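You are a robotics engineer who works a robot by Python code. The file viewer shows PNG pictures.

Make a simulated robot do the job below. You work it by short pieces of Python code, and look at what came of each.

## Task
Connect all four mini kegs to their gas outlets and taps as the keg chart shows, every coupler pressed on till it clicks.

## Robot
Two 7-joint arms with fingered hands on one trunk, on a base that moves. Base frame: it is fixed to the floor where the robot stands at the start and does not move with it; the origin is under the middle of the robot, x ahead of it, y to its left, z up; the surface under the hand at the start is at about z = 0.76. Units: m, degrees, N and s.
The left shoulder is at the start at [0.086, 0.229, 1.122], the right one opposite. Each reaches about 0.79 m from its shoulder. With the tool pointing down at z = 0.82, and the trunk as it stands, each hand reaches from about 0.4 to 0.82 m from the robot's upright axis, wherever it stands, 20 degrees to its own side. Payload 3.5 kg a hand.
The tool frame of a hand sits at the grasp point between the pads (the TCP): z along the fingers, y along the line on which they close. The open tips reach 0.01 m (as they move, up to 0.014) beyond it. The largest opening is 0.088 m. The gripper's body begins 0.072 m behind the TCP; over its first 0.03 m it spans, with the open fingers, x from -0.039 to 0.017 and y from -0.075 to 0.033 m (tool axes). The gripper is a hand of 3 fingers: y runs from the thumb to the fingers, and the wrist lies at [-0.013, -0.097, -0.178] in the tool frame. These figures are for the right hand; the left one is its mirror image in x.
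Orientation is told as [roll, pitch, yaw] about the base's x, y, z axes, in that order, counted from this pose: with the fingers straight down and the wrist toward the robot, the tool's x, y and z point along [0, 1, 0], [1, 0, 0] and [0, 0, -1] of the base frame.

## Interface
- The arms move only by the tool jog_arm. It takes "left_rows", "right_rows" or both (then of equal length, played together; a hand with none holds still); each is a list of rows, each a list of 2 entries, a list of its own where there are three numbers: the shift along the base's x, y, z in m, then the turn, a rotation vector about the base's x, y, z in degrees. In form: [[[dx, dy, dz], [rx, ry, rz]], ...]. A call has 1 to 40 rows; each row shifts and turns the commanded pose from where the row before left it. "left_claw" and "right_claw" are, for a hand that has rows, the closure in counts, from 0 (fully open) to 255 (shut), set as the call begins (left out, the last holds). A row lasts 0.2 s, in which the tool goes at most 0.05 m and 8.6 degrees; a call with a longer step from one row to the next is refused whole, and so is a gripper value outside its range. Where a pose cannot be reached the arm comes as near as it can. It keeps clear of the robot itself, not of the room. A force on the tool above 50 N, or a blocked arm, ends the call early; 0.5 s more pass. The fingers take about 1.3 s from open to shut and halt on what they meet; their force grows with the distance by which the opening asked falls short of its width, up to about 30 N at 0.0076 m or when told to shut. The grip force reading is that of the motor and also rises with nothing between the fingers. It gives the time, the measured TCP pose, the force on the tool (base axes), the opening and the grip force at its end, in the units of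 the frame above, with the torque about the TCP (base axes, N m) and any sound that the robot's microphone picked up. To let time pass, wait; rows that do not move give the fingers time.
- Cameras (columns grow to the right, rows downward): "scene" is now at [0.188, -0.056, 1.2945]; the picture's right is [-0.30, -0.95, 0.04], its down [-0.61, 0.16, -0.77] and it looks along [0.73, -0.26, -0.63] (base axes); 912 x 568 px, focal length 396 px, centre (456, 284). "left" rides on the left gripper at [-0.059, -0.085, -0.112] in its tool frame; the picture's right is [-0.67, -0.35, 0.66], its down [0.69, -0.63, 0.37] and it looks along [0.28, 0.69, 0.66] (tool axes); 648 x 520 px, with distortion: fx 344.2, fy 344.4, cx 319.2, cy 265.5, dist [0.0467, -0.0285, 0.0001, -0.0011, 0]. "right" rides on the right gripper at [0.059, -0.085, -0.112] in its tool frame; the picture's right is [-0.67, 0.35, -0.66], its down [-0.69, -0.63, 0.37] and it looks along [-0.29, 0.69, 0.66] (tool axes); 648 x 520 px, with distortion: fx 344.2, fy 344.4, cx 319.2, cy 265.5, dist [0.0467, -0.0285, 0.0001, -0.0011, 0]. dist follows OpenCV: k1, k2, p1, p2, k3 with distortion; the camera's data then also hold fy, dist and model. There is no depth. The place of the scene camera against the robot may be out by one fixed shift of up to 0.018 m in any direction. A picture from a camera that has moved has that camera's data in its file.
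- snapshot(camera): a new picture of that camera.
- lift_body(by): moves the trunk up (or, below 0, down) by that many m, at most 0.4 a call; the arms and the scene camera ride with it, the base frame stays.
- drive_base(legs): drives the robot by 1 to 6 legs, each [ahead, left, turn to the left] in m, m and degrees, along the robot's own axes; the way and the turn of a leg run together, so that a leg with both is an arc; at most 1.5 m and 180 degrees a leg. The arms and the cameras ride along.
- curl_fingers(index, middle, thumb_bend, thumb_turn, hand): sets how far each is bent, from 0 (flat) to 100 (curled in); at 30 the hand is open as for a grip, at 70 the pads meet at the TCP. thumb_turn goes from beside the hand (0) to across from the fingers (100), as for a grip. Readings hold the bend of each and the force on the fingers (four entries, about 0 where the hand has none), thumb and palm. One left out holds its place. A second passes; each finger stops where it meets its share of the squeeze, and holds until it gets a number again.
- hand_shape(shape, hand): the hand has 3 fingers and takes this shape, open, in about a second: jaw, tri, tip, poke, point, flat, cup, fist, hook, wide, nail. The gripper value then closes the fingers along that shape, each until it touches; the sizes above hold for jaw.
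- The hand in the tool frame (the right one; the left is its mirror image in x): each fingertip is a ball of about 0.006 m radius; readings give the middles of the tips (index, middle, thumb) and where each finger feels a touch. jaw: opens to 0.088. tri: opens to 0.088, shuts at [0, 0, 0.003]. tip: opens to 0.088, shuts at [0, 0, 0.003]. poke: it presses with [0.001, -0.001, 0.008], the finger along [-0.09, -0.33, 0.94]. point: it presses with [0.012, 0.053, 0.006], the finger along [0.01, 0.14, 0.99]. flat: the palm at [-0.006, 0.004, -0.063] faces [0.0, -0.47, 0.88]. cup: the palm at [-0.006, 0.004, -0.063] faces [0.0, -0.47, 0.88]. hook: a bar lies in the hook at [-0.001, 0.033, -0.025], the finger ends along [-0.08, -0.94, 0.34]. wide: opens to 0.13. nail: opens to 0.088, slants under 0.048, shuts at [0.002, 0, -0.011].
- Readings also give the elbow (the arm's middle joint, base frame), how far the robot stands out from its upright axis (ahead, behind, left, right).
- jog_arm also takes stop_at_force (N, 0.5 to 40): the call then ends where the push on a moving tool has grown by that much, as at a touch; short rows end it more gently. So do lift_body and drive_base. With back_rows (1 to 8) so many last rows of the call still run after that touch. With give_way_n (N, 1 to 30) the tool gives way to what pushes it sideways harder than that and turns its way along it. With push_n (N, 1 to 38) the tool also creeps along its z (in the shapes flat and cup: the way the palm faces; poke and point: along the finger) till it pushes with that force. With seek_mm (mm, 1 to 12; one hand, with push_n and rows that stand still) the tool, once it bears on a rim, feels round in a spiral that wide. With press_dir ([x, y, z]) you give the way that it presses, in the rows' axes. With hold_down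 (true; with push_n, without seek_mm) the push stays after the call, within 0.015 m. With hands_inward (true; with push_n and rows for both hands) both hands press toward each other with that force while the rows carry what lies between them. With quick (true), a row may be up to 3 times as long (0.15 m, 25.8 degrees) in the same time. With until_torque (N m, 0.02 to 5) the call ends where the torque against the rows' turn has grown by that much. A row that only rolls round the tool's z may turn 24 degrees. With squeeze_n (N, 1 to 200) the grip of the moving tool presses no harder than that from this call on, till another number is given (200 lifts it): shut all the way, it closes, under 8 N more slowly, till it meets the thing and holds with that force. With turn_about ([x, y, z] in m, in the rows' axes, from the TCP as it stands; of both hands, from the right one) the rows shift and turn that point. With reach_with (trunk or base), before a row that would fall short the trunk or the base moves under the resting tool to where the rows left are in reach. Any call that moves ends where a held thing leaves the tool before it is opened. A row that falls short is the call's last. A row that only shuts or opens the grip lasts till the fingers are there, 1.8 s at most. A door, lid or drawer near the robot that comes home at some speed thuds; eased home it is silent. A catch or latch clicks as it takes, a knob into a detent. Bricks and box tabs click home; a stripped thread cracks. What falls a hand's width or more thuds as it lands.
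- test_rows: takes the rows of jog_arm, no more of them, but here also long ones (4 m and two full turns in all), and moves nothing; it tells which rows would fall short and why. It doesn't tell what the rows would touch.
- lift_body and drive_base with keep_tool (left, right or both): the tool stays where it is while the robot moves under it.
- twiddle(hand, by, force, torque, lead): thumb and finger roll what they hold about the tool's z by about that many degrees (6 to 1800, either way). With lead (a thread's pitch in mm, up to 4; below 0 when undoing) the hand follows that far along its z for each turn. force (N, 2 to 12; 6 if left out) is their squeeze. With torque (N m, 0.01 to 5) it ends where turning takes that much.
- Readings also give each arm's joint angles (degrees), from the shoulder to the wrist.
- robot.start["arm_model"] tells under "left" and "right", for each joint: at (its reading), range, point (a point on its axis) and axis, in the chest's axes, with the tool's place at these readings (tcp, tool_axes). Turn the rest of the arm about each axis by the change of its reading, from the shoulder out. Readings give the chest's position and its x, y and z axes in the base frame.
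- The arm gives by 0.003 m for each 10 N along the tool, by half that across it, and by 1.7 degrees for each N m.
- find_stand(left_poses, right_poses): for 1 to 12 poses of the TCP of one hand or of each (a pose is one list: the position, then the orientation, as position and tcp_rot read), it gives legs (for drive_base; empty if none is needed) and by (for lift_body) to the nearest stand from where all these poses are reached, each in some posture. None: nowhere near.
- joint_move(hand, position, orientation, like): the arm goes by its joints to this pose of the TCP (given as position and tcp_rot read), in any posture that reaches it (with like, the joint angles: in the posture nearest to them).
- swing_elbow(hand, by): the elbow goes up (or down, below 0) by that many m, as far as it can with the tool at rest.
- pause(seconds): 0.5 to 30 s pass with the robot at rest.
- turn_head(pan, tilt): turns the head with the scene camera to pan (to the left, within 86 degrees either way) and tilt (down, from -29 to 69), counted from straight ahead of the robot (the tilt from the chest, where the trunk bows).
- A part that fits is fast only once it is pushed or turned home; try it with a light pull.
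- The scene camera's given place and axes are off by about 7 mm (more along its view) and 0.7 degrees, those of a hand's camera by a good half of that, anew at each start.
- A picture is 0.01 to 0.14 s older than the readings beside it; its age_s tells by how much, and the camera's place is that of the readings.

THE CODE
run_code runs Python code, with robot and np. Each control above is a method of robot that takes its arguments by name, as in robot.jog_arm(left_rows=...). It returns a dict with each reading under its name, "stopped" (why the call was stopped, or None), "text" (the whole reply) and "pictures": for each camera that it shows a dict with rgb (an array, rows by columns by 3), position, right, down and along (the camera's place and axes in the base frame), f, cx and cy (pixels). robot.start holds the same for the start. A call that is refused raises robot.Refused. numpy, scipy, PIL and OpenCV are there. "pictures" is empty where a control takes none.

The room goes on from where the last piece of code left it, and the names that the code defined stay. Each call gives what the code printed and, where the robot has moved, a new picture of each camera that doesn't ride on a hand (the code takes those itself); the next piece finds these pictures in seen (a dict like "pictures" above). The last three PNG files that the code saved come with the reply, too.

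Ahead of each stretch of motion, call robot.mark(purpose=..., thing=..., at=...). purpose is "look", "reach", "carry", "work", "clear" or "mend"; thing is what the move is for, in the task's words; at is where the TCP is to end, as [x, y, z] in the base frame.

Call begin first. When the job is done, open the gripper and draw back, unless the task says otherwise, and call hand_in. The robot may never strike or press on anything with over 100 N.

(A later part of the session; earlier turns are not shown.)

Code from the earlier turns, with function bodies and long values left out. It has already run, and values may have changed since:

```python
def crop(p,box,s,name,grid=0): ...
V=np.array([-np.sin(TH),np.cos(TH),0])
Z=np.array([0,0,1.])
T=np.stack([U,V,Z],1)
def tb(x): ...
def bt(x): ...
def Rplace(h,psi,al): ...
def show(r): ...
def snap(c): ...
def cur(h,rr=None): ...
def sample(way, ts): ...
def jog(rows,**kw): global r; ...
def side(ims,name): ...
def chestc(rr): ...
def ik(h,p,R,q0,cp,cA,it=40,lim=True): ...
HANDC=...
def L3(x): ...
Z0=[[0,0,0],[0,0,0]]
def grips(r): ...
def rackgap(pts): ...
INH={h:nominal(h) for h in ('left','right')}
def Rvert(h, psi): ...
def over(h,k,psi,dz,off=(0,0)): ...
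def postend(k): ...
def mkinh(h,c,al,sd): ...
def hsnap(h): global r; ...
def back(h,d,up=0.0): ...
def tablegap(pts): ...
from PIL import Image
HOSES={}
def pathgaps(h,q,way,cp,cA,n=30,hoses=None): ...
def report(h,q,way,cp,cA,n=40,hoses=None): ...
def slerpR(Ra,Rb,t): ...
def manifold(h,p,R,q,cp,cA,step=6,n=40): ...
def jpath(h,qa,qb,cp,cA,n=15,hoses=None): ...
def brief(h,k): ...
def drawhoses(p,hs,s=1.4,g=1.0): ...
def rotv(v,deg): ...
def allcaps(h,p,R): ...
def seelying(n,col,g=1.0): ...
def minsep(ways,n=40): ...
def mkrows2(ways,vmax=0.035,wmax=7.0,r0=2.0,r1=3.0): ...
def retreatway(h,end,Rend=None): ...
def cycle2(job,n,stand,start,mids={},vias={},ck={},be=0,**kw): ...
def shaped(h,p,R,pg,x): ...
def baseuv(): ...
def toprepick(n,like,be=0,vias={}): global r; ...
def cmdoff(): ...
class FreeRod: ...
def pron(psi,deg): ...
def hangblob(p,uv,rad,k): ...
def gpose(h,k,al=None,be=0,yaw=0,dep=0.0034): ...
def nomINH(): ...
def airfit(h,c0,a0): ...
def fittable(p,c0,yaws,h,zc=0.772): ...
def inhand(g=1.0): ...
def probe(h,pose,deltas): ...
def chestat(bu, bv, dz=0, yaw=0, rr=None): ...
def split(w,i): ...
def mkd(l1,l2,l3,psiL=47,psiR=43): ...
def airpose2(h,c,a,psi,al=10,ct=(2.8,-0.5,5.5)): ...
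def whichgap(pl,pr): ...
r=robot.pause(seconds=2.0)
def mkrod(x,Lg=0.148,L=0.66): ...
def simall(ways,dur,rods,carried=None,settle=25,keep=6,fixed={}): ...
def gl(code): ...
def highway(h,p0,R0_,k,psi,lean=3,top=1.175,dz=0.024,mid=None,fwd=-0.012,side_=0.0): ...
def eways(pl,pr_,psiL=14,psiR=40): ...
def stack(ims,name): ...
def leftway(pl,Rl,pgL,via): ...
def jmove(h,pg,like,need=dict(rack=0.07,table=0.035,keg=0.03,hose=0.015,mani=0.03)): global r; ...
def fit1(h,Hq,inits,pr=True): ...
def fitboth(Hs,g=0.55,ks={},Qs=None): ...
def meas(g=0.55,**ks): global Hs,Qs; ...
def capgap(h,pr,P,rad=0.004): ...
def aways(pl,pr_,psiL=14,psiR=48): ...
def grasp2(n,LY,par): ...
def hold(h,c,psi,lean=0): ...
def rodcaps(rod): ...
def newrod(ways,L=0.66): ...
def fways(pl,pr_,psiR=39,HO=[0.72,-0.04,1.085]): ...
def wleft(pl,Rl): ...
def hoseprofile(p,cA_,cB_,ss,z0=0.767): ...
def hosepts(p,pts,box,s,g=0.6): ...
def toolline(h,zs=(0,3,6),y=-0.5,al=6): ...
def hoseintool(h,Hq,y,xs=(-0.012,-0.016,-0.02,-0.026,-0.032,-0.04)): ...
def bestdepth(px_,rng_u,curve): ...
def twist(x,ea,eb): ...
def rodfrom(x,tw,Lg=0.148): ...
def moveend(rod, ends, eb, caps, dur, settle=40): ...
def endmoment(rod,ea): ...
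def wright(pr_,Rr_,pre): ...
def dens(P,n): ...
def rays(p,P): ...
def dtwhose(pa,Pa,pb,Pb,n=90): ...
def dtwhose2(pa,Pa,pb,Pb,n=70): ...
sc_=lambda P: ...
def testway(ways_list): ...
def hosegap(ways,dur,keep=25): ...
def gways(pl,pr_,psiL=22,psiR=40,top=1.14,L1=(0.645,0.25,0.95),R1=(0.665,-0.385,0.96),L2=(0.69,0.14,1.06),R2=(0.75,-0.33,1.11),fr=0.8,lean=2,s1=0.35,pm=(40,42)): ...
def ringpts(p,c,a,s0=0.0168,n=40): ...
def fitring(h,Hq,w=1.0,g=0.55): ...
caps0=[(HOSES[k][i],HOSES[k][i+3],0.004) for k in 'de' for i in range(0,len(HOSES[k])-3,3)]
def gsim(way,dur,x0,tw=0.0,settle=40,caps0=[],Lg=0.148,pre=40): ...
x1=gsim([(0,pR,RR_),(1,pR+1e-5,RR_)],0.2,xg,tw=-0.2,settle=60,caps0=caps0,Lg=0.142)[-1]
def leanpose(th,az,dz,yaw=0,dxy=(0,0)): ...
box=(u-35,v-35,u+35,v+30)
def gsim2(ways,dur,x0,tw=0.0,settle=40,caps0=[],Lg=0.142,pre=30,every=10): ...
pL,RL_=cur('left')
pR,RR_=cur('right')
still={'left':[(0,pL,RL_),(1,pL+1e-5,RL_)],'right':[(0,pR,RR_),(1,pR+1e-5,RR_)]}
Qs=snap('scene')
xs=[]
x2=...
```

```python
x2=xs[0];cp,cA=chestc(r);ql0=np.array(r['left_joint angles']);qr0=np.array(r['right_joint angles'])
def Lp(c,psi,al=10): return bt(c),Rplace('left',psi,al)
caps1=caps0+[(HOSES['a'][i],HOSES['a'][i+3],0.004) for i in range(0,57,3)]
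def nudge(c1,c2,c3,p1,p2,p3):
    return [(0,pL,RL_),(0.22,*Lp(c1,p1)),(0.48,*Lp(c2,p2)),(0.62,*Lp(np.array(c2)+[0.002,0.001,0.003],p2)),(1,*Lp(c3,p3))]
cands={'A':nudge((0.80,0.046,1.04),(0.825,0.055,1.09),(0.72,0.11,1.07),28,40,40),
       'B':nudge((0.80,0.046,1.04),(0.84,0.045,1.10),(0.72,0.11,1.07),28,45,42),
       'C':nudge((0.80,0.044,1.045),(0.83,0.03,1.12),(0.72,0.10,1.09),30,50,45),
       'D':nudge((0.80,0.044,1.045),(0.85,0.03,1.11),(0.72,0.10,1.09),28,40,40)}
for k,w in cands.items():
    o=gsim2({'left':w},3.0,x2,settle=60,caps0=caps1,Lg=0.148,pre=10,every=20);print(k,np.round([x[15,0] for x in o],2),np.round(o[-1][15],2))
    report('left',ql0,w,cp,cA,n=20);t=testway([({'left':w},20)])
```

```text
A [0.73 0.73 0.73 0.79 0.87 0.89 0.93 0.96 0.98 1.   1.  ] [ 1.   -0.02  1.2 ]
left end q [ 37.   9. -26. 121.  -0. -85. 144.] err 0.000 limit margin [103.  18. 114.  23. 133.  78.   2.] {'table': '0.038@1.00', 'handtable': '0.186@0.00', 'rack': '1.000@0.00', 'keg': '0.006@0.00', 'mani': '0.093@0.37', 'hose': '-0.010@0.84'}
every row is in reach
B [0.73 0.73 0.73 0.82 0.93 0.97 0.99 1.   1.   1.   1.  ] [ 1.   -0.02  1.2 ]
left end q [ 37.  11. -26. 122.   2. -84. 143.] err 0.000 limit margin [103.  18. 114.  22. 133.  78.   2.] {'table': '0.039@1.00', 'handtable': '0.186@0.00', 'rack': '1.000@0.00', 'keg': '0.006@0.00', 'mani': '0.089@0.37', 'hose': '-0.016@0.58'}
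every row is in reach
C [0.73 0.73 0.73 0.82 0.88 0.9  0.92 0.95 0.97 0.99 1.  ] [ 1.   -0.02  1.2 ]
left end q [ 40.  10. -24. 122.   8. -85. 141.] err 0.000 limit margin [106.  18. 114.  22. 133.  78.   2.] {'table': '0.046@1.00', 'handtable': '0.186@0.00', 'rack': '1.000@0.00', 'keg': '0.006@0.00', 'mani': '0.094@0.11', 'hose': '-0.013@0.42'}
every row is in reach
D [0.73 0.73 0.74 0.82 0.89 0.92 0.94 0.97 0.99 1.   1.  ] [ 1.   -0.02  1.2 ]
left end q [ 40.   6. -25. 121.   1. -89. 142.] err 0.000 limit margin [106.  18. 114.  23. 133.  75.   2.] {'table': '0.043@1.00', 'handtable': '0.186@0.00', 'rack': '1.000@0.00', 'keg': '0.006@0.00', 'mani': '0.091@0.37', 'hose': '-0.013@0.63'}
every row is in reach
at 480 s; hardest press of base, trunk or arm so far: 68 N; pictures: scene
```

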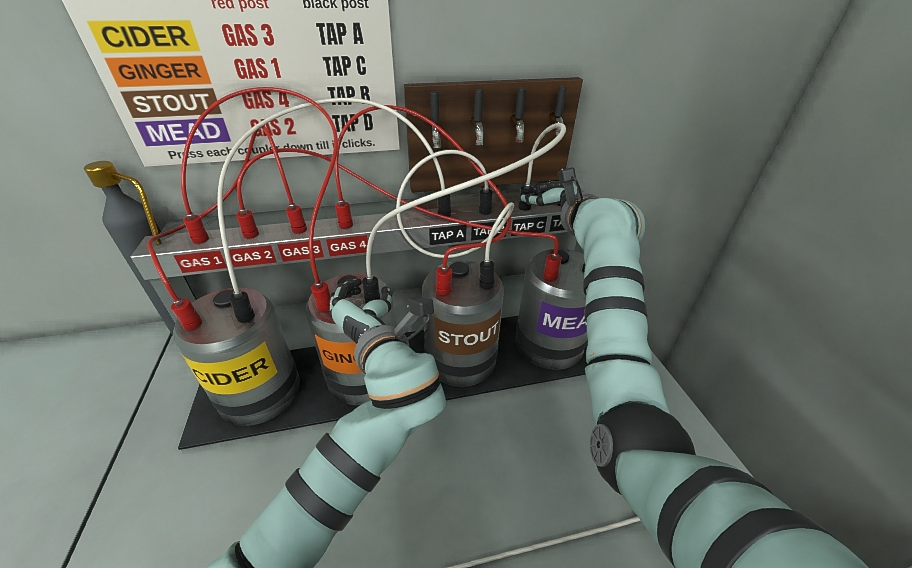

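```python
cands={'E':nudge((0.80,0.042,1.04),(0.835,0.025,1.10),(0.72,0.075,1.08),25,30,34),'F':nudge((0.80,0.04,1.04),(0.84,0.01,1.11),(0.72,0.06,1.09),26,34,36),'G':nudge((0.80,0.04,1.04),(0.825,0.015,1.105),(0.72,0.06,1.09),26,32,36)}
for k,w in cands.items():
    o=gsim2({'left':w},2.6,x2,settle=60,caps0=caps1,Lg=0.148,pre=10,every=20);print(k,np.round([x[15,0] for x in o],2),np.round(o[-1][15],2))
    qle=report('left',ql0,w,cp,cA,n=20);t=testway([({'left':w},20)])
gL=gpose('left','H2',al=13,be=0,dep=0.0024)
for q,pts in manifold('left',*gL,np.array([20,50,-30,120,40,-90,70.]),cp,cA,step=12): print(np.round(q),np.round(tb(pts[3]),2),'%.3f'%tablegap(pts))
gR=gpose('right','R2',al=9,dep=0.0031)
for q,pts in manifold('right',*gR,np.array([0,15,29,125,45,-93,4.]),cp,cA,step=12): print(np.round(q),np.round(tb(pts[3]),2),'%.3f %.3f'%(tablegap(pts),rackgap(pts)))
```

```text
E [0.73 0.73 0.73 0.78 0.79 0.78 0.75 0.73 0.73 0.73] [ 0.73 -0.15  1.19]
left end q [ 40.  -1. -29. 116. -10. -91. 147.] err 0.000 limit margin [106.  18. 114.  28. 133.  73.   2.] {'table': '0.042@1.00', 'handtable': '0.186@0.00', 'rack': '1.000@0.00', 'keg': '0.006@0.00', 'mani': '0.093@0.37', 'hose': '-0.004@0.79'}
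every row is in reach
F [0.73 0.73 0.74 0.8  0.81 0.78 0.76 0.74 0.73 0.73] [ 0.73 -0.15  1.19]
left end q [ 42.  -2. -29. 115.  -9. -92. 146.] err 0.000 limit margin [105.  18. 114.  29. 133.  72.   2.] {'table': '0.048@1.00', 'handtable': '0.186@0.00', 'rack': '1.000@0.00', 'keg': '0.006@0.00', 'mani': '0.094@0.32', 'hose': '0.004@0.84'}
every row is in reach
G [0.73 0.73 0.73 0.77 0.78 0.76 0.74 0.73 0.73 0.73] [ 0.73 -0.15  1.19]
left end q [ 42.  -2. -29. 115.  -9. -92. 146.] err 0.000 limit margin [108.  17. 114.  29. 133.  72.   2.] {'table': '0.047@1.00', 'handtable': '0.186@0.00', 'rack': '1.000@0.00', 'keg': '0.006@0.00', 'mani': '0.095@0.11', 'hose': '0.005@0.79'}
every row is in reach
[-16. -23.   1. 135.   7. -83.  -2.] [0.13 0.19 0.88] 0.120
[-16. -21.  -0. 135.   8. -83.   0.] [0.13 0.2  0.88] 0.120
[-16. -14.  -3. 135.   9. -86.   9.] [0.12 0.23 0.87] 0.118
[-15.  -7.  -7. 135.  10. -89.  18.] [0.12 0.27 0.87] 0.117
[-14.   0. -10. 135.  12. -91.  26.] [0.12 0.3  0.86] 0.116
[-13.   8. -13. 135.  14. -94.  35.] [0.13 0.34 0.86] 0.115
[-11.  15. -16. 136.  16. -96.  43.] [0.14 0.38 0.87] 0.115
[ -9.  21. -19. 136.  19. -98.  51.] [0.15 0.41 0.88] 0.115
[  -6.   28.  -23.  136.   21. -100.   60.] [0.16 0.44 0.89] 0.115
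[  -3.   35.  -27.  136.   23. -101.   68.] [0.18 0.47 0.9 ] 0.116
[   0.   41.  -32.  136.   26. -103.   76.] [0.2  0.49 0.92] 0.118
[   9.   52.  -43.  137.   30. -104.   91.] [0.25 0.53 0.95] 0.122
[  15.   56.  -50.  137.   32. -105.   98.] [0.27 0.54 0.97] 0.122
[  21.   60.  -57.  137.   33. -105.  104.] [0.29 0.55 0.99] 0.122
[  27.   63.  -64.  137.   34. -105.  110.] [0.32 0.55 1.01] 0.122
[  34.   65.  -72.  138.   35. -105.  116.] [0.34 0.55 1.03] 0.122
[  41.   66.  -80.  138.   36. -104.  121.] [0.36 0.55 1.04] 0.122
[  48.   67.  -88.  138.   37. -104.  126.] [0.38 0.55 1.06] 0.122
[  55.   67.  -96.  138.   37. -103.  131.] [0.4  0.54 1.08] 0.122
[  62.   66. -104.  138.   37. -103.  136.] [0.42 0.53 1.09] 0.122
[  69.   64. -112.  138.   38. -102.  141.] [0.44 0.52 1.11] 0.122
[  76.   61. -120.  137.   38. -101.  147.] [0.45 0.5  1.12] 0.122
[  83.   58. -127.  137.   39. -100.  153.] [0.47 0.48 1.14] 0.122
[  89.   54. -134.  137.   39.  -98.  159.] [0.49 0.46 1.15] 0.122
[  94.   48. -141.  137.   39.  -97.  165.] [0.51 0.43 1.17] 0.122
[  98.   43. -146.  136.   40.  -95.  172.] [0.52 0.4  1.18] 0.122
[  20.  -22.   63.  131.   43. -108.  -29.] [ 0.28 -0.08  0.86] 0.067 0.114
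[  22.  -23.   64.  131.   43. -108.  -30.] [ 0.28 -0.07  0.87] 0.065 0.114
[  16.  -20.   58.  131.   44. -107.  -25.] [ 0.26 -0.09  0.86] 0.070 0.114
[  10.  -17.   51.  130.   45. -106.  -19.] [ 0.24 -0.11  0.85] 0.079 0.114
[   5.  -12.   44.  130.   46. -103.  -13.] [ 0.21 -0.13  0.84] 0.090 0.114
[  -1.   -6.   38.  130.   47. -100.   -7.] [ 0.19 -0.16  0.84] 0.101 0.114
[ -5.   0.  32. 130.  48. -97.  -1.] [ 0.17 -0.19  0.85] 0.105 0.114
[-12.  14.  22. 129.  48. -90.  12.] [ 0.13 -0.26  0.86] 0.117 0.114
[-14.  22.  18. 129.  48. -86.  19.] [ 0.12 -0.29  0.88] 0.124 0.099
[-17.  30.  14. 129.  47. -81.  25.] [ 0.11 -0.33  0.9 ] 0.126 0.065
[-18.  38.  10. 129.  46. -77.  32.] [ 0.11 -0.36  0.92] 0.126 0.033
[-19.  45.   6. 129.  44. -73.  39.] [ 0.12 -0.39  0.95] 0.126 0.004
[-20.  53.   2. 129.  42. -69.  46.] [ 0.13 -0.41  0.98] 0.126 -0.022
[-20.  60.  -2. 129.  39. -65.  54.] [ 0.14 -0.44  1.  ] 0.126 -0.043
[-19.  67.  -6. 129.  37. -62.  61.] [ 0.15 -0.45  1.03] 0.126 -0.060
[-18.  74. -11. 129.  34. -60.  69.] [ 0.17 -0.46  1.06] 0.126 -0.072
[-15.  80. -16. 129.  30. -57.  76.] [ 0.19 -0.47  1.08] 0.126 -0.080
[-12.  85. -22. 129.  27. -56.  83.] [ 0.21 -0.48  1.1 ] 0.126 -0.084
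[ -7.  89. -30. 130.  25. -55.  89.] [ 0.22 -0.48  1.12] 0.126 -0.086
[ -1.  93. -38. 130.  22. -54.  94.] [ 0.24 -0.48  1.13] 0.126 -0.086
[  6.  95. -46. 130.  20. -54.  98.] [ 0.25 -0.48  1.14] 0.126 -0.086
[ 13.  96. -54. 131.  18. -53. 102.] [ 0.26 -0.48  1.15] 0.126 -0.085
[ 21.  97. -63. 131.  16. -53. 105.] [ 0.26 -0.48  1.16] 0.126 -0.084
[ 28.  98. -72. 131.  15. -53. 107.] [ 0.27 -0.48  1.16] 0.126 -0.083
[ 36.  99. -81. 131.  13. -53. 110.] [ 0.28 -0.47  1.17] 0.126 -0.081
[ 44.  99. -89. 131.  12. -53. 112.] [ 0.29 -0.47  1.17] 0.126 -0.080
[ 51.  99. -98. 131.  10. -53. 114.] [ 0.29 -0.47  1.17] 0.126 -0.078
[  59.   98. -107.  131.    9.  -54.  117.] [ 0.3  -0.47  1.18] 0.126 -0.076
[  67.   98. -116.  131.    7.  -54.  119.] [ 0.31 -0.47  1.18] 0.126 -0.074
[  74.   97. -124.  131.    6.  -54.  122.] [ 0.31 -0.46  1.19] 0.126 -0.071
[  81.   95. -133.  130.    4.  -55.  126.] [ 0.32 -0.46  1.19] 0.126 -0.067
[  88.   93. -141.  130.    3.  -55.  130.] [ 0.34 -0.46  1.2 ] 0.126 -0.062
[  93.   91. -147.  130.    1.  -56.  133.] [ 0.35 -0.45  1.2 ] 0.126 -0.057
at 480 s; hardest press of base, trunk or arm so far: 68 N; pictures: scene
```

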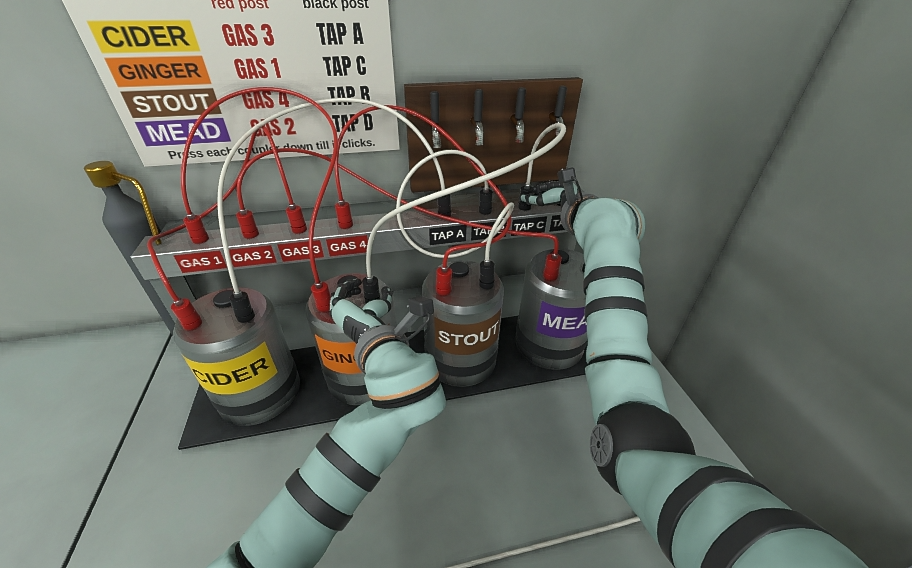

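```python
cands={'H':nudge((0.80,0.042,1.04),(0.86,0.015,1.112),(0.72,0.065,1.085),27,40,38),'I':nudge((0.80,0.042,1.04),(0.85,0.015,1.11),(0.72,0.065,1.085),28,46,40)}
for k,w in cands.items():
  for Lg in (0.146,0.149):
    o=gsim2({'left':w},2.6,x2,settle=60,caps0=caps1,Lg=Lg,pre=10,every=20);print(k,np.round([x[15,0] for x in o],2),np.round(o[-1][15],2))
  qle=report('left',ql0,w,cp,cA,n=20)
preL=(gL[0]+T@np.array([0.022,-0.008,0.055]),gL[1]);preR=(gR[0]+T@np.array([0.012,0.010,0.06]),gR[1])
e_=cands['H'][-1][1:]
wl2=[(0,*e_),(0.35,bt([0.68,0.21,1.02]),slerpR(e_[1],gL[1],0.3)),(0.72,bt([0.60,0.30,0.90]),slerpR(e_[1],gL[1],0.78)),(1,*preL)]
qa=report('left',qle,wl2,cp,cA);qb=report('left',qa,[(0,*preL),(1,*gL)],cp,cA,n=8);t=testway([({'left':cands['H']},14),({'left':wl2},20),({'left':[(0,*preL),(1,*gL)]},4)])
INH['left']=mkinh('left',[1,-4.3,4.2],7,0);INH['right']=mkinh('right',[-2.8,-0.8,3.3],9,0)
def hways(pl,pr_,psiR=35,HO=[0.72,-0.04,1.085],psiL=70,fr=0.7,L1=(0.64,0.27,0.97),R1=(0.66,-0.32,0.985),L2=(0.69,0.15,1.07),R2=(0.76,-0.33,1.11),pm=(45,36),top=1.13):
    pe,Re=hold('left',HO,psiL);s=tb(pl[0]);Rm=rotv(V,3)@Rvert('left',pm[0])
    wl=[(0,*pl),(0.11,bt([s[0]+0.025,s[1]-0.006,s[2]+0.05]),slerpR(pl[1],Rm,0.08)),(0.38,bt(L1),slerpR(pl[1],Rm,fr)),(0.6,bt(L2),Rm),(0.82,bt([HO[0]-0.006,HO[1]+0.04,HO[2]+0.004]),rotv(V,4)@slerpR(Rm,Re,0.8)),(1,pe,rotv(V,2)@Re)]
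    pe,Re=over('right','TD',psiR,0.024);s=tb(pr_[0]);e=tb(pe);Rm=rotv(V,3)@Rvert('right',pm[1])
    wr=[(0,*pr_),(0.11,bt([s[0]+0.025,s[1]+0.006,s[2]+0.05]),slerpR(pr_[1],Rm,0.08)),(0.38,bt(R1),slerpR(pr_[1],Rm,fr)),(0.6,bt(R2),Rm),(0.79,bt([e[0]-0.055,e[1]-0.012,top-0.005]),rotv(V,4)@Rvert('right',psiR+1)),(0.9,bt([e[0]-0.007,e[1]-0.002,0.5*(top+e[2])-0.006]),Re),(1,pe,Re)]
    return {'left':wl,'right':wr}
hw=hways(gL,gR)
for q in (qb,np.array([-9,21,-19,136,19,-98,51.]),np.array([0,41,-32,136,26,-103,76.])): report('left',q,hw['left'],cp,cA)
for q in (np.array([-5,0,32,130,48,-97,-1.]),np.array([-12,14,22,129,48,-90,12.]),np.array([5,-12,44,130,46,-103,-13.])): report('right',q,hw['right'],cp,cA)
```

```text
H [0.72 0.72 0.73 0.86 0.91 0.94 0.96 1.   1.   1.  ] [ 1.   -0.01  1.19]
H [0.73 0.74 0.75 0.86 0.9  0.92 0.91 0.92 0.93 0.95] [ 0.95 -0.03  1.23]
left end q [ 42.   1. -29. 116.  -6. -90. 146.] err 0.000 limit margin [104.  18. 114.  28. 133.  74.   2.] {'table': '0.045@1.00', 'handtable': '0.186@0.00', 'rack': '1.000@0.00', 'keg': '0.006@0.00', 'mani': '0.086@0.37', 'hose': '-0.007@0.63'}
I [0.72 0.72 0.73 0.85 0.9  0.92 0.91 0.93 0.97 1.  ] [ 1.   -0.01  1.19]
I [0.73 0.74 0.75 0.85 0.9  0.91 0.89 0.89 0.91 0.92] [ 0.92 -0.04  1.25]
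left end q [ 42.   2. -29. 117.  -3. -89. 146.] err 0.000 limit margin [106.  18. 114.  27. 133.  75.   2.] {'table': '0.046@1.00', 'handtable': '0.186@0.00', 'rack': '1.000@0.00', 'keg': '0.006@0.00', 'mani': '0.089@0.37', 'hose': '-0.011@0.63'}
left end q [  14.   48.  -35.  141.   45. -119.   91.] err 0.000 limit margin [ 80.  24. 112.   3. 110.  45.  25.] {'table': '0.039@0.15', 'handtable': '0.053@1.00', 'rack': '1.000@0.00', 'keg': '0.070@0.44', 'mani': '0.182@0.00', 'hose': '0.052@0.03'}
left end q [   9.   51.  -42.  137.   30. -104.   90.] err 0.000 limit margin [ 75.  71. 105.   3. 119.  45.  81.] {'table': '0.122@1.00', 'handtable': '-0.002@1.00', 'rack': '1.000@0.00', 'keg': '0.193@0.00', 'mani': '0.351@0.00', 'hose': '0.272@0.00'}
every row is in reach
left end q [ 49.   6. -28. 106.  19. -62. 128.] err 0.000 limit margin [ 74.  28. 105.   2. 121.  58.  38.] {'table': '0.032@0.62', 'handtable': '-0.002@0.00', 'rack': '1.000@0.00', 'keg': '0.084@0.44', 'mani': '0.168@1.00', 'hose': '0.059@0.74'}
left end q [ 40. -20.  -9. 105.  20. -64.  92.] err 0.000 limit margin [ 57.   0. 128.   2. 115.  58.  76.] {'table': '0.054@0.49', 'handtable': '-0.002@0.00', 'rack': '1.000@0.00', 'keg': '0.084@0.44', 'mani': '0.168@1.00', 'hose': '0.059@0.74'}
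left end q [ 44.  -5. -20. 106.  20. -63. 112.] err 0.000 limit margin [ 66.  16. 115.   2. 117.  57.  55.] {'table': '0.033@0.67', 'handtable': '-0.002@0.00', 'rack': '1.000@0.00', 'keg': '0.084@0.44', 'mani': '0.168@1.00', 'hose': '0.059@0.74'}
right end q [ 64.  16.  43.  59.  36. -45.  53.] err 0.000 limit margin [61. 23. 96. 11. 92. 47. 95.] {'table': '0.023@0.38', 'handtable': '0.001@0.00', 'rack': '0.091@0.23', 'keg': '0.059@1.00', 'mani': '0.032@1.00', 'hose': '0.061@1.00'}
right end q [ 60.  20.  33.  59.  38. -41.  61.] err 0.000 limit margin [ 54.  37. 106.  12.  92.  61.  86.] {'table': '0.033@0.46', 'handtable': '0.001@0.00', 'rack': '0.091@0.23', 'keg': '0.061@1.00', 'mani': '0.032@1.00', 'hose': '0.061@1.00'}
right end q [ 68.  12.  54.  59.  34. -47.  45.] err 0.000 limit margin [ 71.  11.  84.  11.  93.  35. 105.] {'table': '0.023@0.28', 'handtable': '0.001@0.00', 'rack': '0.091@0.23', 'keg': '0.059@1.00', 'mani': '0.032@1.00', 'hose': '0.061@1.00'}
at 480 s; hardest press of base, trunk or arm so far: 68 N; pictures: scene
```

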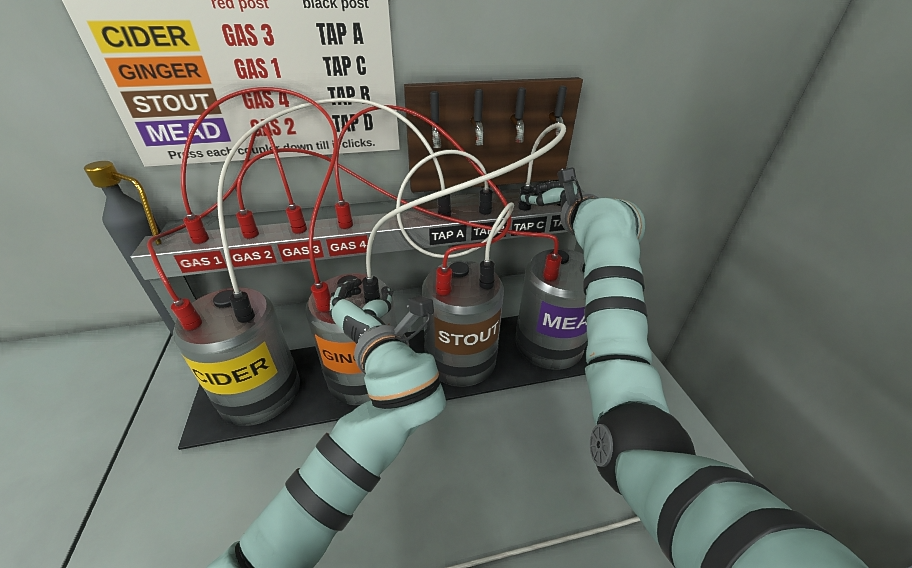

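```python
res=[];hs2={k:HOSES[k] for k in 'bdf'}
q1R,er,pts=ik('right',*preR,np.array([-8,14,24,133,52,-100,15.]),cp,cA);print(np.round(q1R),er)
def rway(e,psi,s0=0.0):
    Re_=Rplace('right',psi,18)
    return [(0,pR-0.003*Z,RR_),(s0+(1-s0)*0.15,back('right',0.012,0.016)[0],RR_),(s0+(1-s0)*0.5,bt([0.5*(0.925+e[0])+0.02,0.5*(-0.26+e[1])-0.012,1.085]),slerpR(RR_,Re_,0.4)),(1,bt(e),Re_)]
for e in ([0.72,-0.27,1.07],[0.69,-0.27,1.06],[0.69,-0.31,1.05],[0.66,-0.28,1.03],[0.72,-0.32,1.07]):
  for psi in (20,32):
    g1,Q,E,P,Rs=pathgaps('right',qr0,rway(e,psi),cp,cA,14,hs2);g_,o=jpath('right',Q[-1],q1R,cp,cA,n=15,hoses=hs2)
    print(e,psi,np.round(Q[-1]),{k:round(float(v.min()),3) for k,v in g1.items() if k in('rack','table','hose')},{k:round(float(v),3) for k,v in g_.items()})
for e in ([0.66,-0.29,1.02],):
    wj=rway(e,20);wj=[(0.55*a,b,c) for a,b,c in wj]+[(0.8,bt([0.57,-0.32,0.92]),slerpR(wj[-1][2],preR[1],0.7)),(1,*preR)]
    report('right',qr0,wj,cp,cA,hoses=hs2)
```

```text
[  -4.   15.   25.  137.   57. -110.   23.] 1.6264698167909335e-05
[0.72, -0.27, 1.07] 20 [ 41. -12.  35. 129.  15. -86.  84.] {'table': 0.04, 'rack': 0.216, 'hose': 0.003} {'table': 0.025, 'handtable': 0.061, 'rack': 0.127, 'keg': 0.063, 'mani': 0.183, 'hose': 0.081}
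[0.72, -0.27, 1.07] 32 [ 40.  -4.  39. 127.  37. -94.  82.] {'table': 0.034, 'rack': 0.205, 'hose': 0.003} {'table': 0.023, 'handtable': 0.061, 'rack': 0.127, 'keg': 0.063, 'mani': 0.18, 'hose': 0.078}
[0.69, -0.27, 1.06] 20 [ 36. -14.  34. 135.  18. -87.  83.] {'table': 0.034, 'rack': 0.216, 'hose': 0.003} {'table': 0.028, 'handtable': 0.061, 'rack': 0.127, 'keg': 0.079, 'mani': 0.209, 'hose': 0.102}
[0.69, -0.27, 1.06] 32 [ 36.  -6.  39. 133.  41. -96.  82.] {'table': 0.027, 'rack': 0.189, 'hose': 0.003} {'table': 0.024, 'handtable': 0.061, 'rack': 0.127, 'keg': 0.08, 'mani': 0.206, 'hose': 0.098}
[0.69, -0.31, 1.05] 20 [ 36.  -8.  40. 132.  26. -87.  82.] {'table': 0.027, 'rack': 0.191, 'hose': 0.003} {'table': 0.025, 'handtable': 0.061, 'rack': 0.127, 'keg': 0.084, 'mani': 0.207, 'hose': 0.112}
[0.69, -0.31, 1.05] 32 [ 35.  -1.  44. 129.  47. -95.  80.] {'table': 0.024, 'rack': 0.155, 'hose': 0.003} {'table': 0.022, 'handtable': 0.061, 'rack': 0.127, 'keg': 0.082, 'mani': 0.204, 'hose': 0.115}
[0.66, -0.28, 1.03] 20 [ 28. -16.  35. 139.  23. -83.  80.] {'table': 0.03, 'rack': 0.205, 'hose': 0.003} {'table': 0.038, 'handtable': 0.061, 'rack': 0.127, 'keg': 0.094, 'mani': 0.234, 'hose': 0.123}
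[0.66, -0.28, 1.03] 32 [ 28.  -8.  41. 136.  45. -93.  78.] {'table': 0.024, 'rack': 0.166, 'hose': 0.003} {'table': 0.028, 'handtable': 0.061, 'rack': 0.127, 'keg': 0.093, 'mani': 0.231, 'hose': 0.12}
[0.72, -0.32, 1.07] 20 [ 42.  -4.  41. 126.  25. -88.  83.] {'table': 0.037, 'rack': 0.199, 'hose': 0.003} {'table': 0.023, 'handtable': 0.061, 'rack': 0.127, 'keg': 0.074, 'mani': 0.183, 'hose': 0.1}
[0.72, -0.32, 1.07] 32 [ 40.   3.  44. 123.  46. -95.  81.] {'table': 0.035, 'rack': 0.166, 'hose': 0.003} {'table': 0.024, 'handtable': 0.061, 'rack': 0.127, 'keg': 0.071, 'mani': 0.18, 'hose': 0.103}
right end q [  -5.   16.   25.  137.   57. -109.   24.] err 0.000 limit margin [ 61.   9. 108.   5.  98.  50.  91.] {'table': '0.029@0.46', 'handtable': '0.061@1.00', 'rack': '0.114@0.85', 'keg': '0.052@0.00', 'mani': '0.004@0.00', 'hose': '0.003@0.00'}
at 480 s; hardest press of base, trunk or arm so far: 68 N; pictures: none, as the robot has not moved
```

```python
wl=nudge((0.80,0.042,1.04),(0.862,0.016,1.112),(0.72,0.068,1.085),27,41,38)
wr=rway([0.71,-0.285,1.068],20,s0=0.3);wr=[wr[0],(0.3,wr[0][1]+1e-5,wr[0][2])]+wr[1:]
report('right',qr0,wr,cp,cA,hoses=hs2);report('left',ql0,wl,cp,cA);minsep({'left':wl,'right':wr})
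rows=mkrows2({'left':wl,'right':wr},vmax=0.03,wmax=6,r1=2)
rows['right_rows']=[[[0,0,-0.001],[0,0,0]]]*3+rows['right_rows'];rows['left_rows']=[Z0]*3+rows['left_rows'];print(len(rows['left_rows']))
t=robot.test_rows(**rows);print(t['text'][:60]);assert t['text'].startswith('every')
robot.mark(purpose='clear',thing='Ginger tap line: let go and lay its hose back out of the way',at=L3(wl[-1][1]))
jog(rows,right_claw=158,left_claw=168);show(r)
```

```text
right end q [ 40. -10.  37. 131.  19. -88.  83.] err 0.000 limit margin [106.  13. 108.  13. 133.  76.  89.] {'table': '0.036@1.00', 'handtable': '0.253@0.00', 'rack': '0.216@0.38', 'keg': '0.052@0.00', 'mani': '0.004@0.00', 'hose': '0.003@0.00'}
left end q [ 41.   1. -29. 116.  -6. -90. 146.] err 0.000 limit margin [103.  18. 114.  28. 133.  74.   2.] {'table': '0.045@1.00', 'handtable': '0.186@0.00', 'rack': '1.000@0.00', 'keg': '0.006@0.00', 'mani': '0.085@0.36', 'hose': '-0.010@0.67'}
hand-hand gap 0.217 TCP span start 0.330 max 0.354
20
every row is in reach
left fingertips at the last pose, as n
t 486.9 stopped None
left uvz [0.7195 0.0691 1.0831] rot [-80.1, -0.2, 33.9] F [ 0.4 -0.2  0.2] open 0.0298 grip 0.1 elbow [0.4   0.31  0.916] q [44.2, 6.6, -32.4, 116.3, -1.8, -93.6, 153.2]
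right uvz [ 0.7099 -0.2834  1.0718] rot [72.4, -0.4, -87.8] F [ 0.4  1.2 -0.7] open 0.0334 grip 0.0 elbow [ 0.34  -0.199  0.884] q [29.8, 9.5, 21.3, 129.7, 22.8, -90.0, 108.6]
   left joints allow a turn about the tool's z of: [340.0, -30.0]
   right joints allow a turn about the tool's z of: [160.0, -320.0]
   trunk travel left (down, up): [-0.228, 0.226]
   robot x, y, heading: [0.1597, 0.0372, -17.5]
   stands out: [0.603, 0.257, 0.289, 0.427]
   chest position: [0.1847, 0.0085, 1.1529]
   hardest press of base, trunk or arm so far: 68 N
   stops so far: 3
at 487 s; hardest press of base, trunk or arm so far: 68 N; pictures: scene
```

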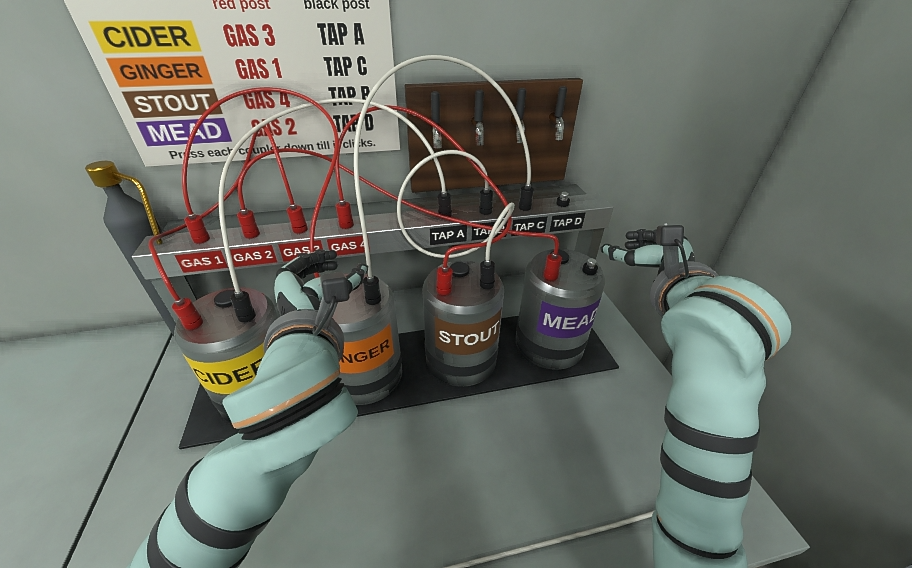

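```python
Qs=snap('scene');Hr_=hsnap('right');Hl_=hsnap('left');crop(Qs,(300,20,680,340),3.0,'a.png',20);side([Image.fromarray(Hl_['rgb']),Image.fromarray(Hr_['rgb'])],'b.png');HrB,HlB,QsB=Hr_,Hl_,Qs
cp,cA=chestc(r);ql0=np.array(r['left_joint angles']);qr0=np.array(r['right_joint angles'])
e_=cur('right')
wj=[(0,*e_),(0.35,bt([0.645,-0.295,1.02]),slerpR(e_[1],preR[1],0.25)),(0.72,bt([0.565,-0.315,0.91]),slerpR(e_[1],preR[1],0.75)),(1,*preR)]
report('right',qr0,wj,cp,cA,hoses=hs2)
for like in ([-4,15,25,137,57,-110,23],[0,8,30,137,57,-112,15]):
    q1R,er,pts=ik('right',*preR,np.array(like,float),cp,cA);g_,o=jpath('right',qr0,q1R,cp,cA,n=25,hoses=hs2);print(np.round(q1R),{k:round(float(v),3) for k,v in g_.items()})
e_=cur('left');wl2=[(0,*e_),(0.35,bt([0.68,0.21,1.02]),slerpR(e_[1],gL[1],0.3)),(0.72,bt([0.60,0.30,0.90]),slerpR(e_[1],gL[1],0.78)),(1,*preL)]
qa=report('left',ql0,wl2,cp,cA);qb=report('left',qa,[(0,*preL),(1,*gL)],cp,cA,n=8);report('left',qb,hw['left'],cp,cA)
t=testway([({'left':wl2},14),({'left':[(0,*preL),(1,*gL)]},3),({'left':hw['left']},22)])
```

```text
right settled - reading mm [ 0.  -0.7  0.1] deg 0.14
left settled - reading mm [ 1.1 -1.  -1.3] deg 0.14
right end q [-12.  38.  15. 136.  57. -95.  39.] err 0.000 limit margin [ 54.  33. 121.   7.  99.  65.  63.] {'table': '0.024@0.00', 'handtable': '0.061@1.00', 'rack': '0.028@1.00', 'keg': '0.100@0.15', 'mani': '0.194@0.00', 'hose': '0.094@0.00'}
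[  -4.   15.   26.  136.   58. -110.   23.] {'table': 0.024, 'handtable': 0.061, 'rack': 0.127, 'keg': 0.068, 'mani': 0.193, 'hose': 0.092}
[  -0.    8.   30.  137.   57. -115.   17.] {'table': 0.024, 'handtable': 0.061, 'rack': 0.127, 'keg': 0.068, 'mani': 0.193, 'hose': 0.092}
left end q [  19.   53.  -41.  142.   48. -119.   99.] err 0.000 limit margin [ 85.  30. 106.   2. 110.  45.  19.] {'table': '0.050@0.10', 'handtable': '0.053@1.00', 'rack': '1.000@0.00', 'keg': '0.070@0.44', 'mani': '0.180@0.00', 'hose': '0.051@0.03'}
left end q [  14.   55.  -49.  137.   32. -106.   97.] err 0.000 limit margin [ 80.  76.  98.   2. 116.  45.  73.] {'table': '0.122@1.00', 'handtable': '-0.002@1.00', 'rack': '1.000@0.00', 'keg': '0.193@0.00', 'mani': '0.351@0.00', 'hose': '0.272@0.00'}
left end q [ 52.  12. -33. 106.  19. -62. 136.] err 0.000 limit margin [ 79.  34.  98.   1. 122.  58.  29.] {'table': '0.039@0.62', 'handtable': '-0.002@0.00', 'rack': '1.000@0.00', 'keg': '0.084@0.44', 'mani': '0.168@1.00', 'hose': '0.059@0.74'}
every row is in reach
at 489 s; hardest press of base, trunk or arm so far: 68 N; pictures: scene, a.png, b.png
```

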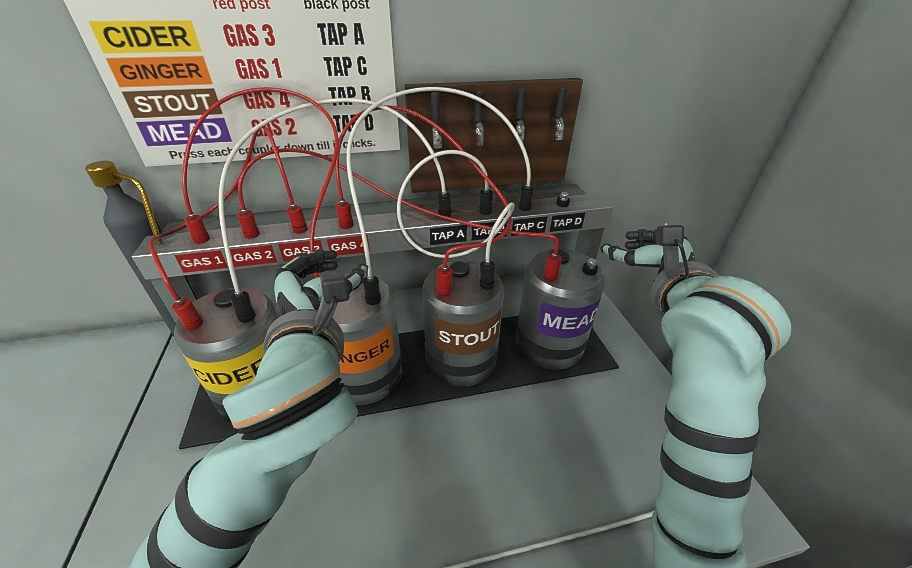

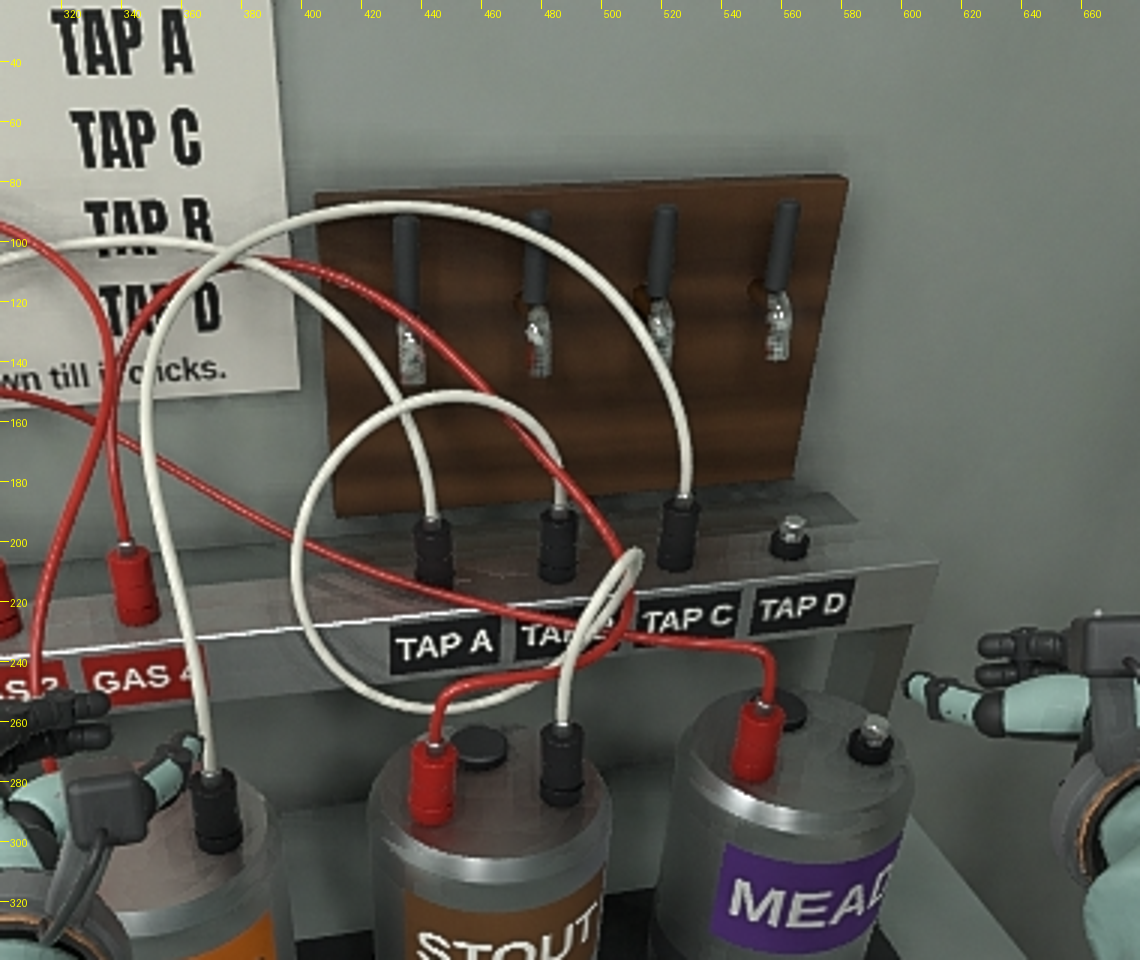

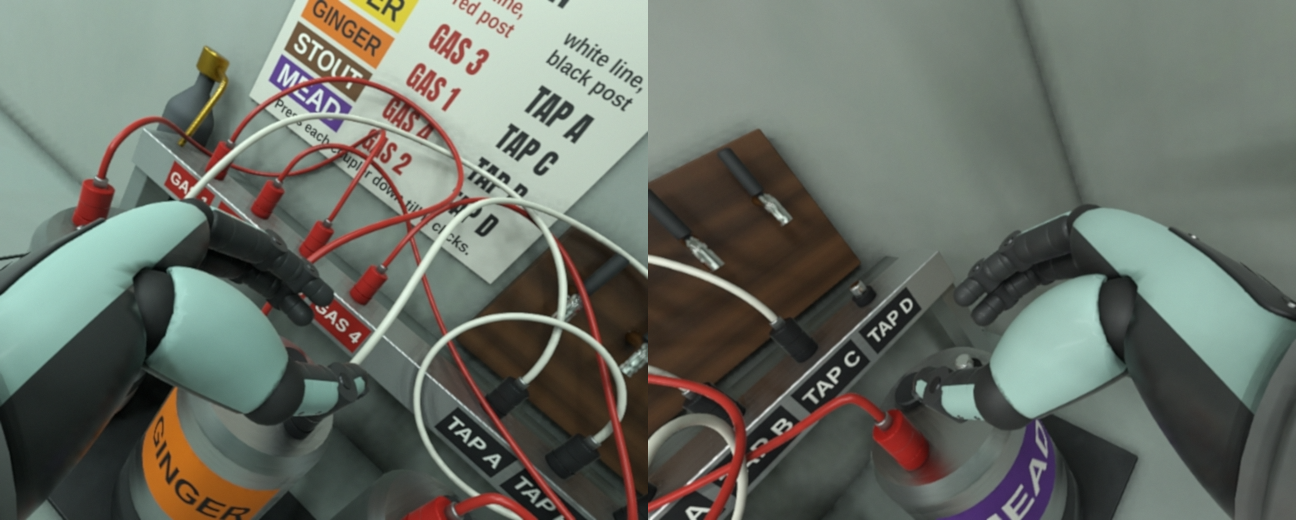

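```python
robot.mark(purpose='reach',thing='Mead tap line (hose near its left coupler)',at=L3(preL[0]))
rows=mkrows2({'left':wl2},vmax=0.035,wmax=7);t=robot.test_rows(**rows);assert t['text'].startswith('every'),t['text'][:300]
jog(rows,left_claw=182)
robot.mark(purpose='reach',thing='black coupler of the Mead tap line',at=L3(preR[0]))
jmove('right',preR,[-4,14,26,136,58,-110,22],need=dict(rack=0.07,table=0.02,keg=0.03,hose=0.015,mani=0.03));show(r)
LY=seelying(2,'black',g=0.6)
for h in LY: print(h,np.round(tb(LY[h][0][0]),4),np.round(tb(LY[h][0][1]),3))
```

```text
right [  -4.   14.   26.  136.   57. -110.   22.] 0.0001 {'table': 0.026, 'handtable': 0.061, 'rack': 0.127, 'keg': 0.068, 'mani': 0.193, 'hose': 0.093}
  -> None [-4.7, 16.9, 24.6, 136.1, 57.2, -108.7, 24.3]
t 495.7 stopped None
left uvz [0.514  0.3022 0.8307] rot [13.1, 0.2, -17.6] F [ 0.4  0.6 -1. ] open 0.0265 grip 0.0 elbow [0.288 0.549 0.969] q [21.5, 54.9, -43.0, 141.8, 49.4, -119.3, 101.0]
right uvz [ 0.5054 -0.3274  0.8357] rot [-9.1, 0.0, -17.8] F [-0.1  0.3 -1.3] open 0.0334 grip 0.1 elbow [ 0.155 -0.258  0.864] q [-4.7, 16.9, 24.6, 136.1, 57.2, -108.7, 24.3]
   trunk travel left (down, up): [-0.228, 0.226]
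   robot x, y, heading: [0.1597, 0.0372, -17.5]
   stands out: [0.422, 0.257, 0.525, 0.448]
   chest position: [0.1835, 0.0096, 1.1525]
   hardest press of base, trunk or arm so far: 68 N
   stops so far: 3
left settled - reading mm [-1.1  0.6 -0.3] deg 0.09
L2 du,dv mm, yaw, R, L [-1.85 -0.13 -2.13 11.5  28.  ] n 62 med 0.72
right settled - reading mm [0.2 1.5 0.7] deg 0.10
R2 du,dv mm, yaw, R, L [-1.11  0.72  1.55 11.5  28.  ] n 68 med 0.66
left [0.49   0.3615 0.772 ] [0.037 0.999 0.   ]
right [ 0.4924 -0.3395  0.772 ] [ 0.027 -1.     0.   ]
at 496 s; hardest press of base, trunk or arm so far: 68 N; pictures: scene, a.png, b.png
```

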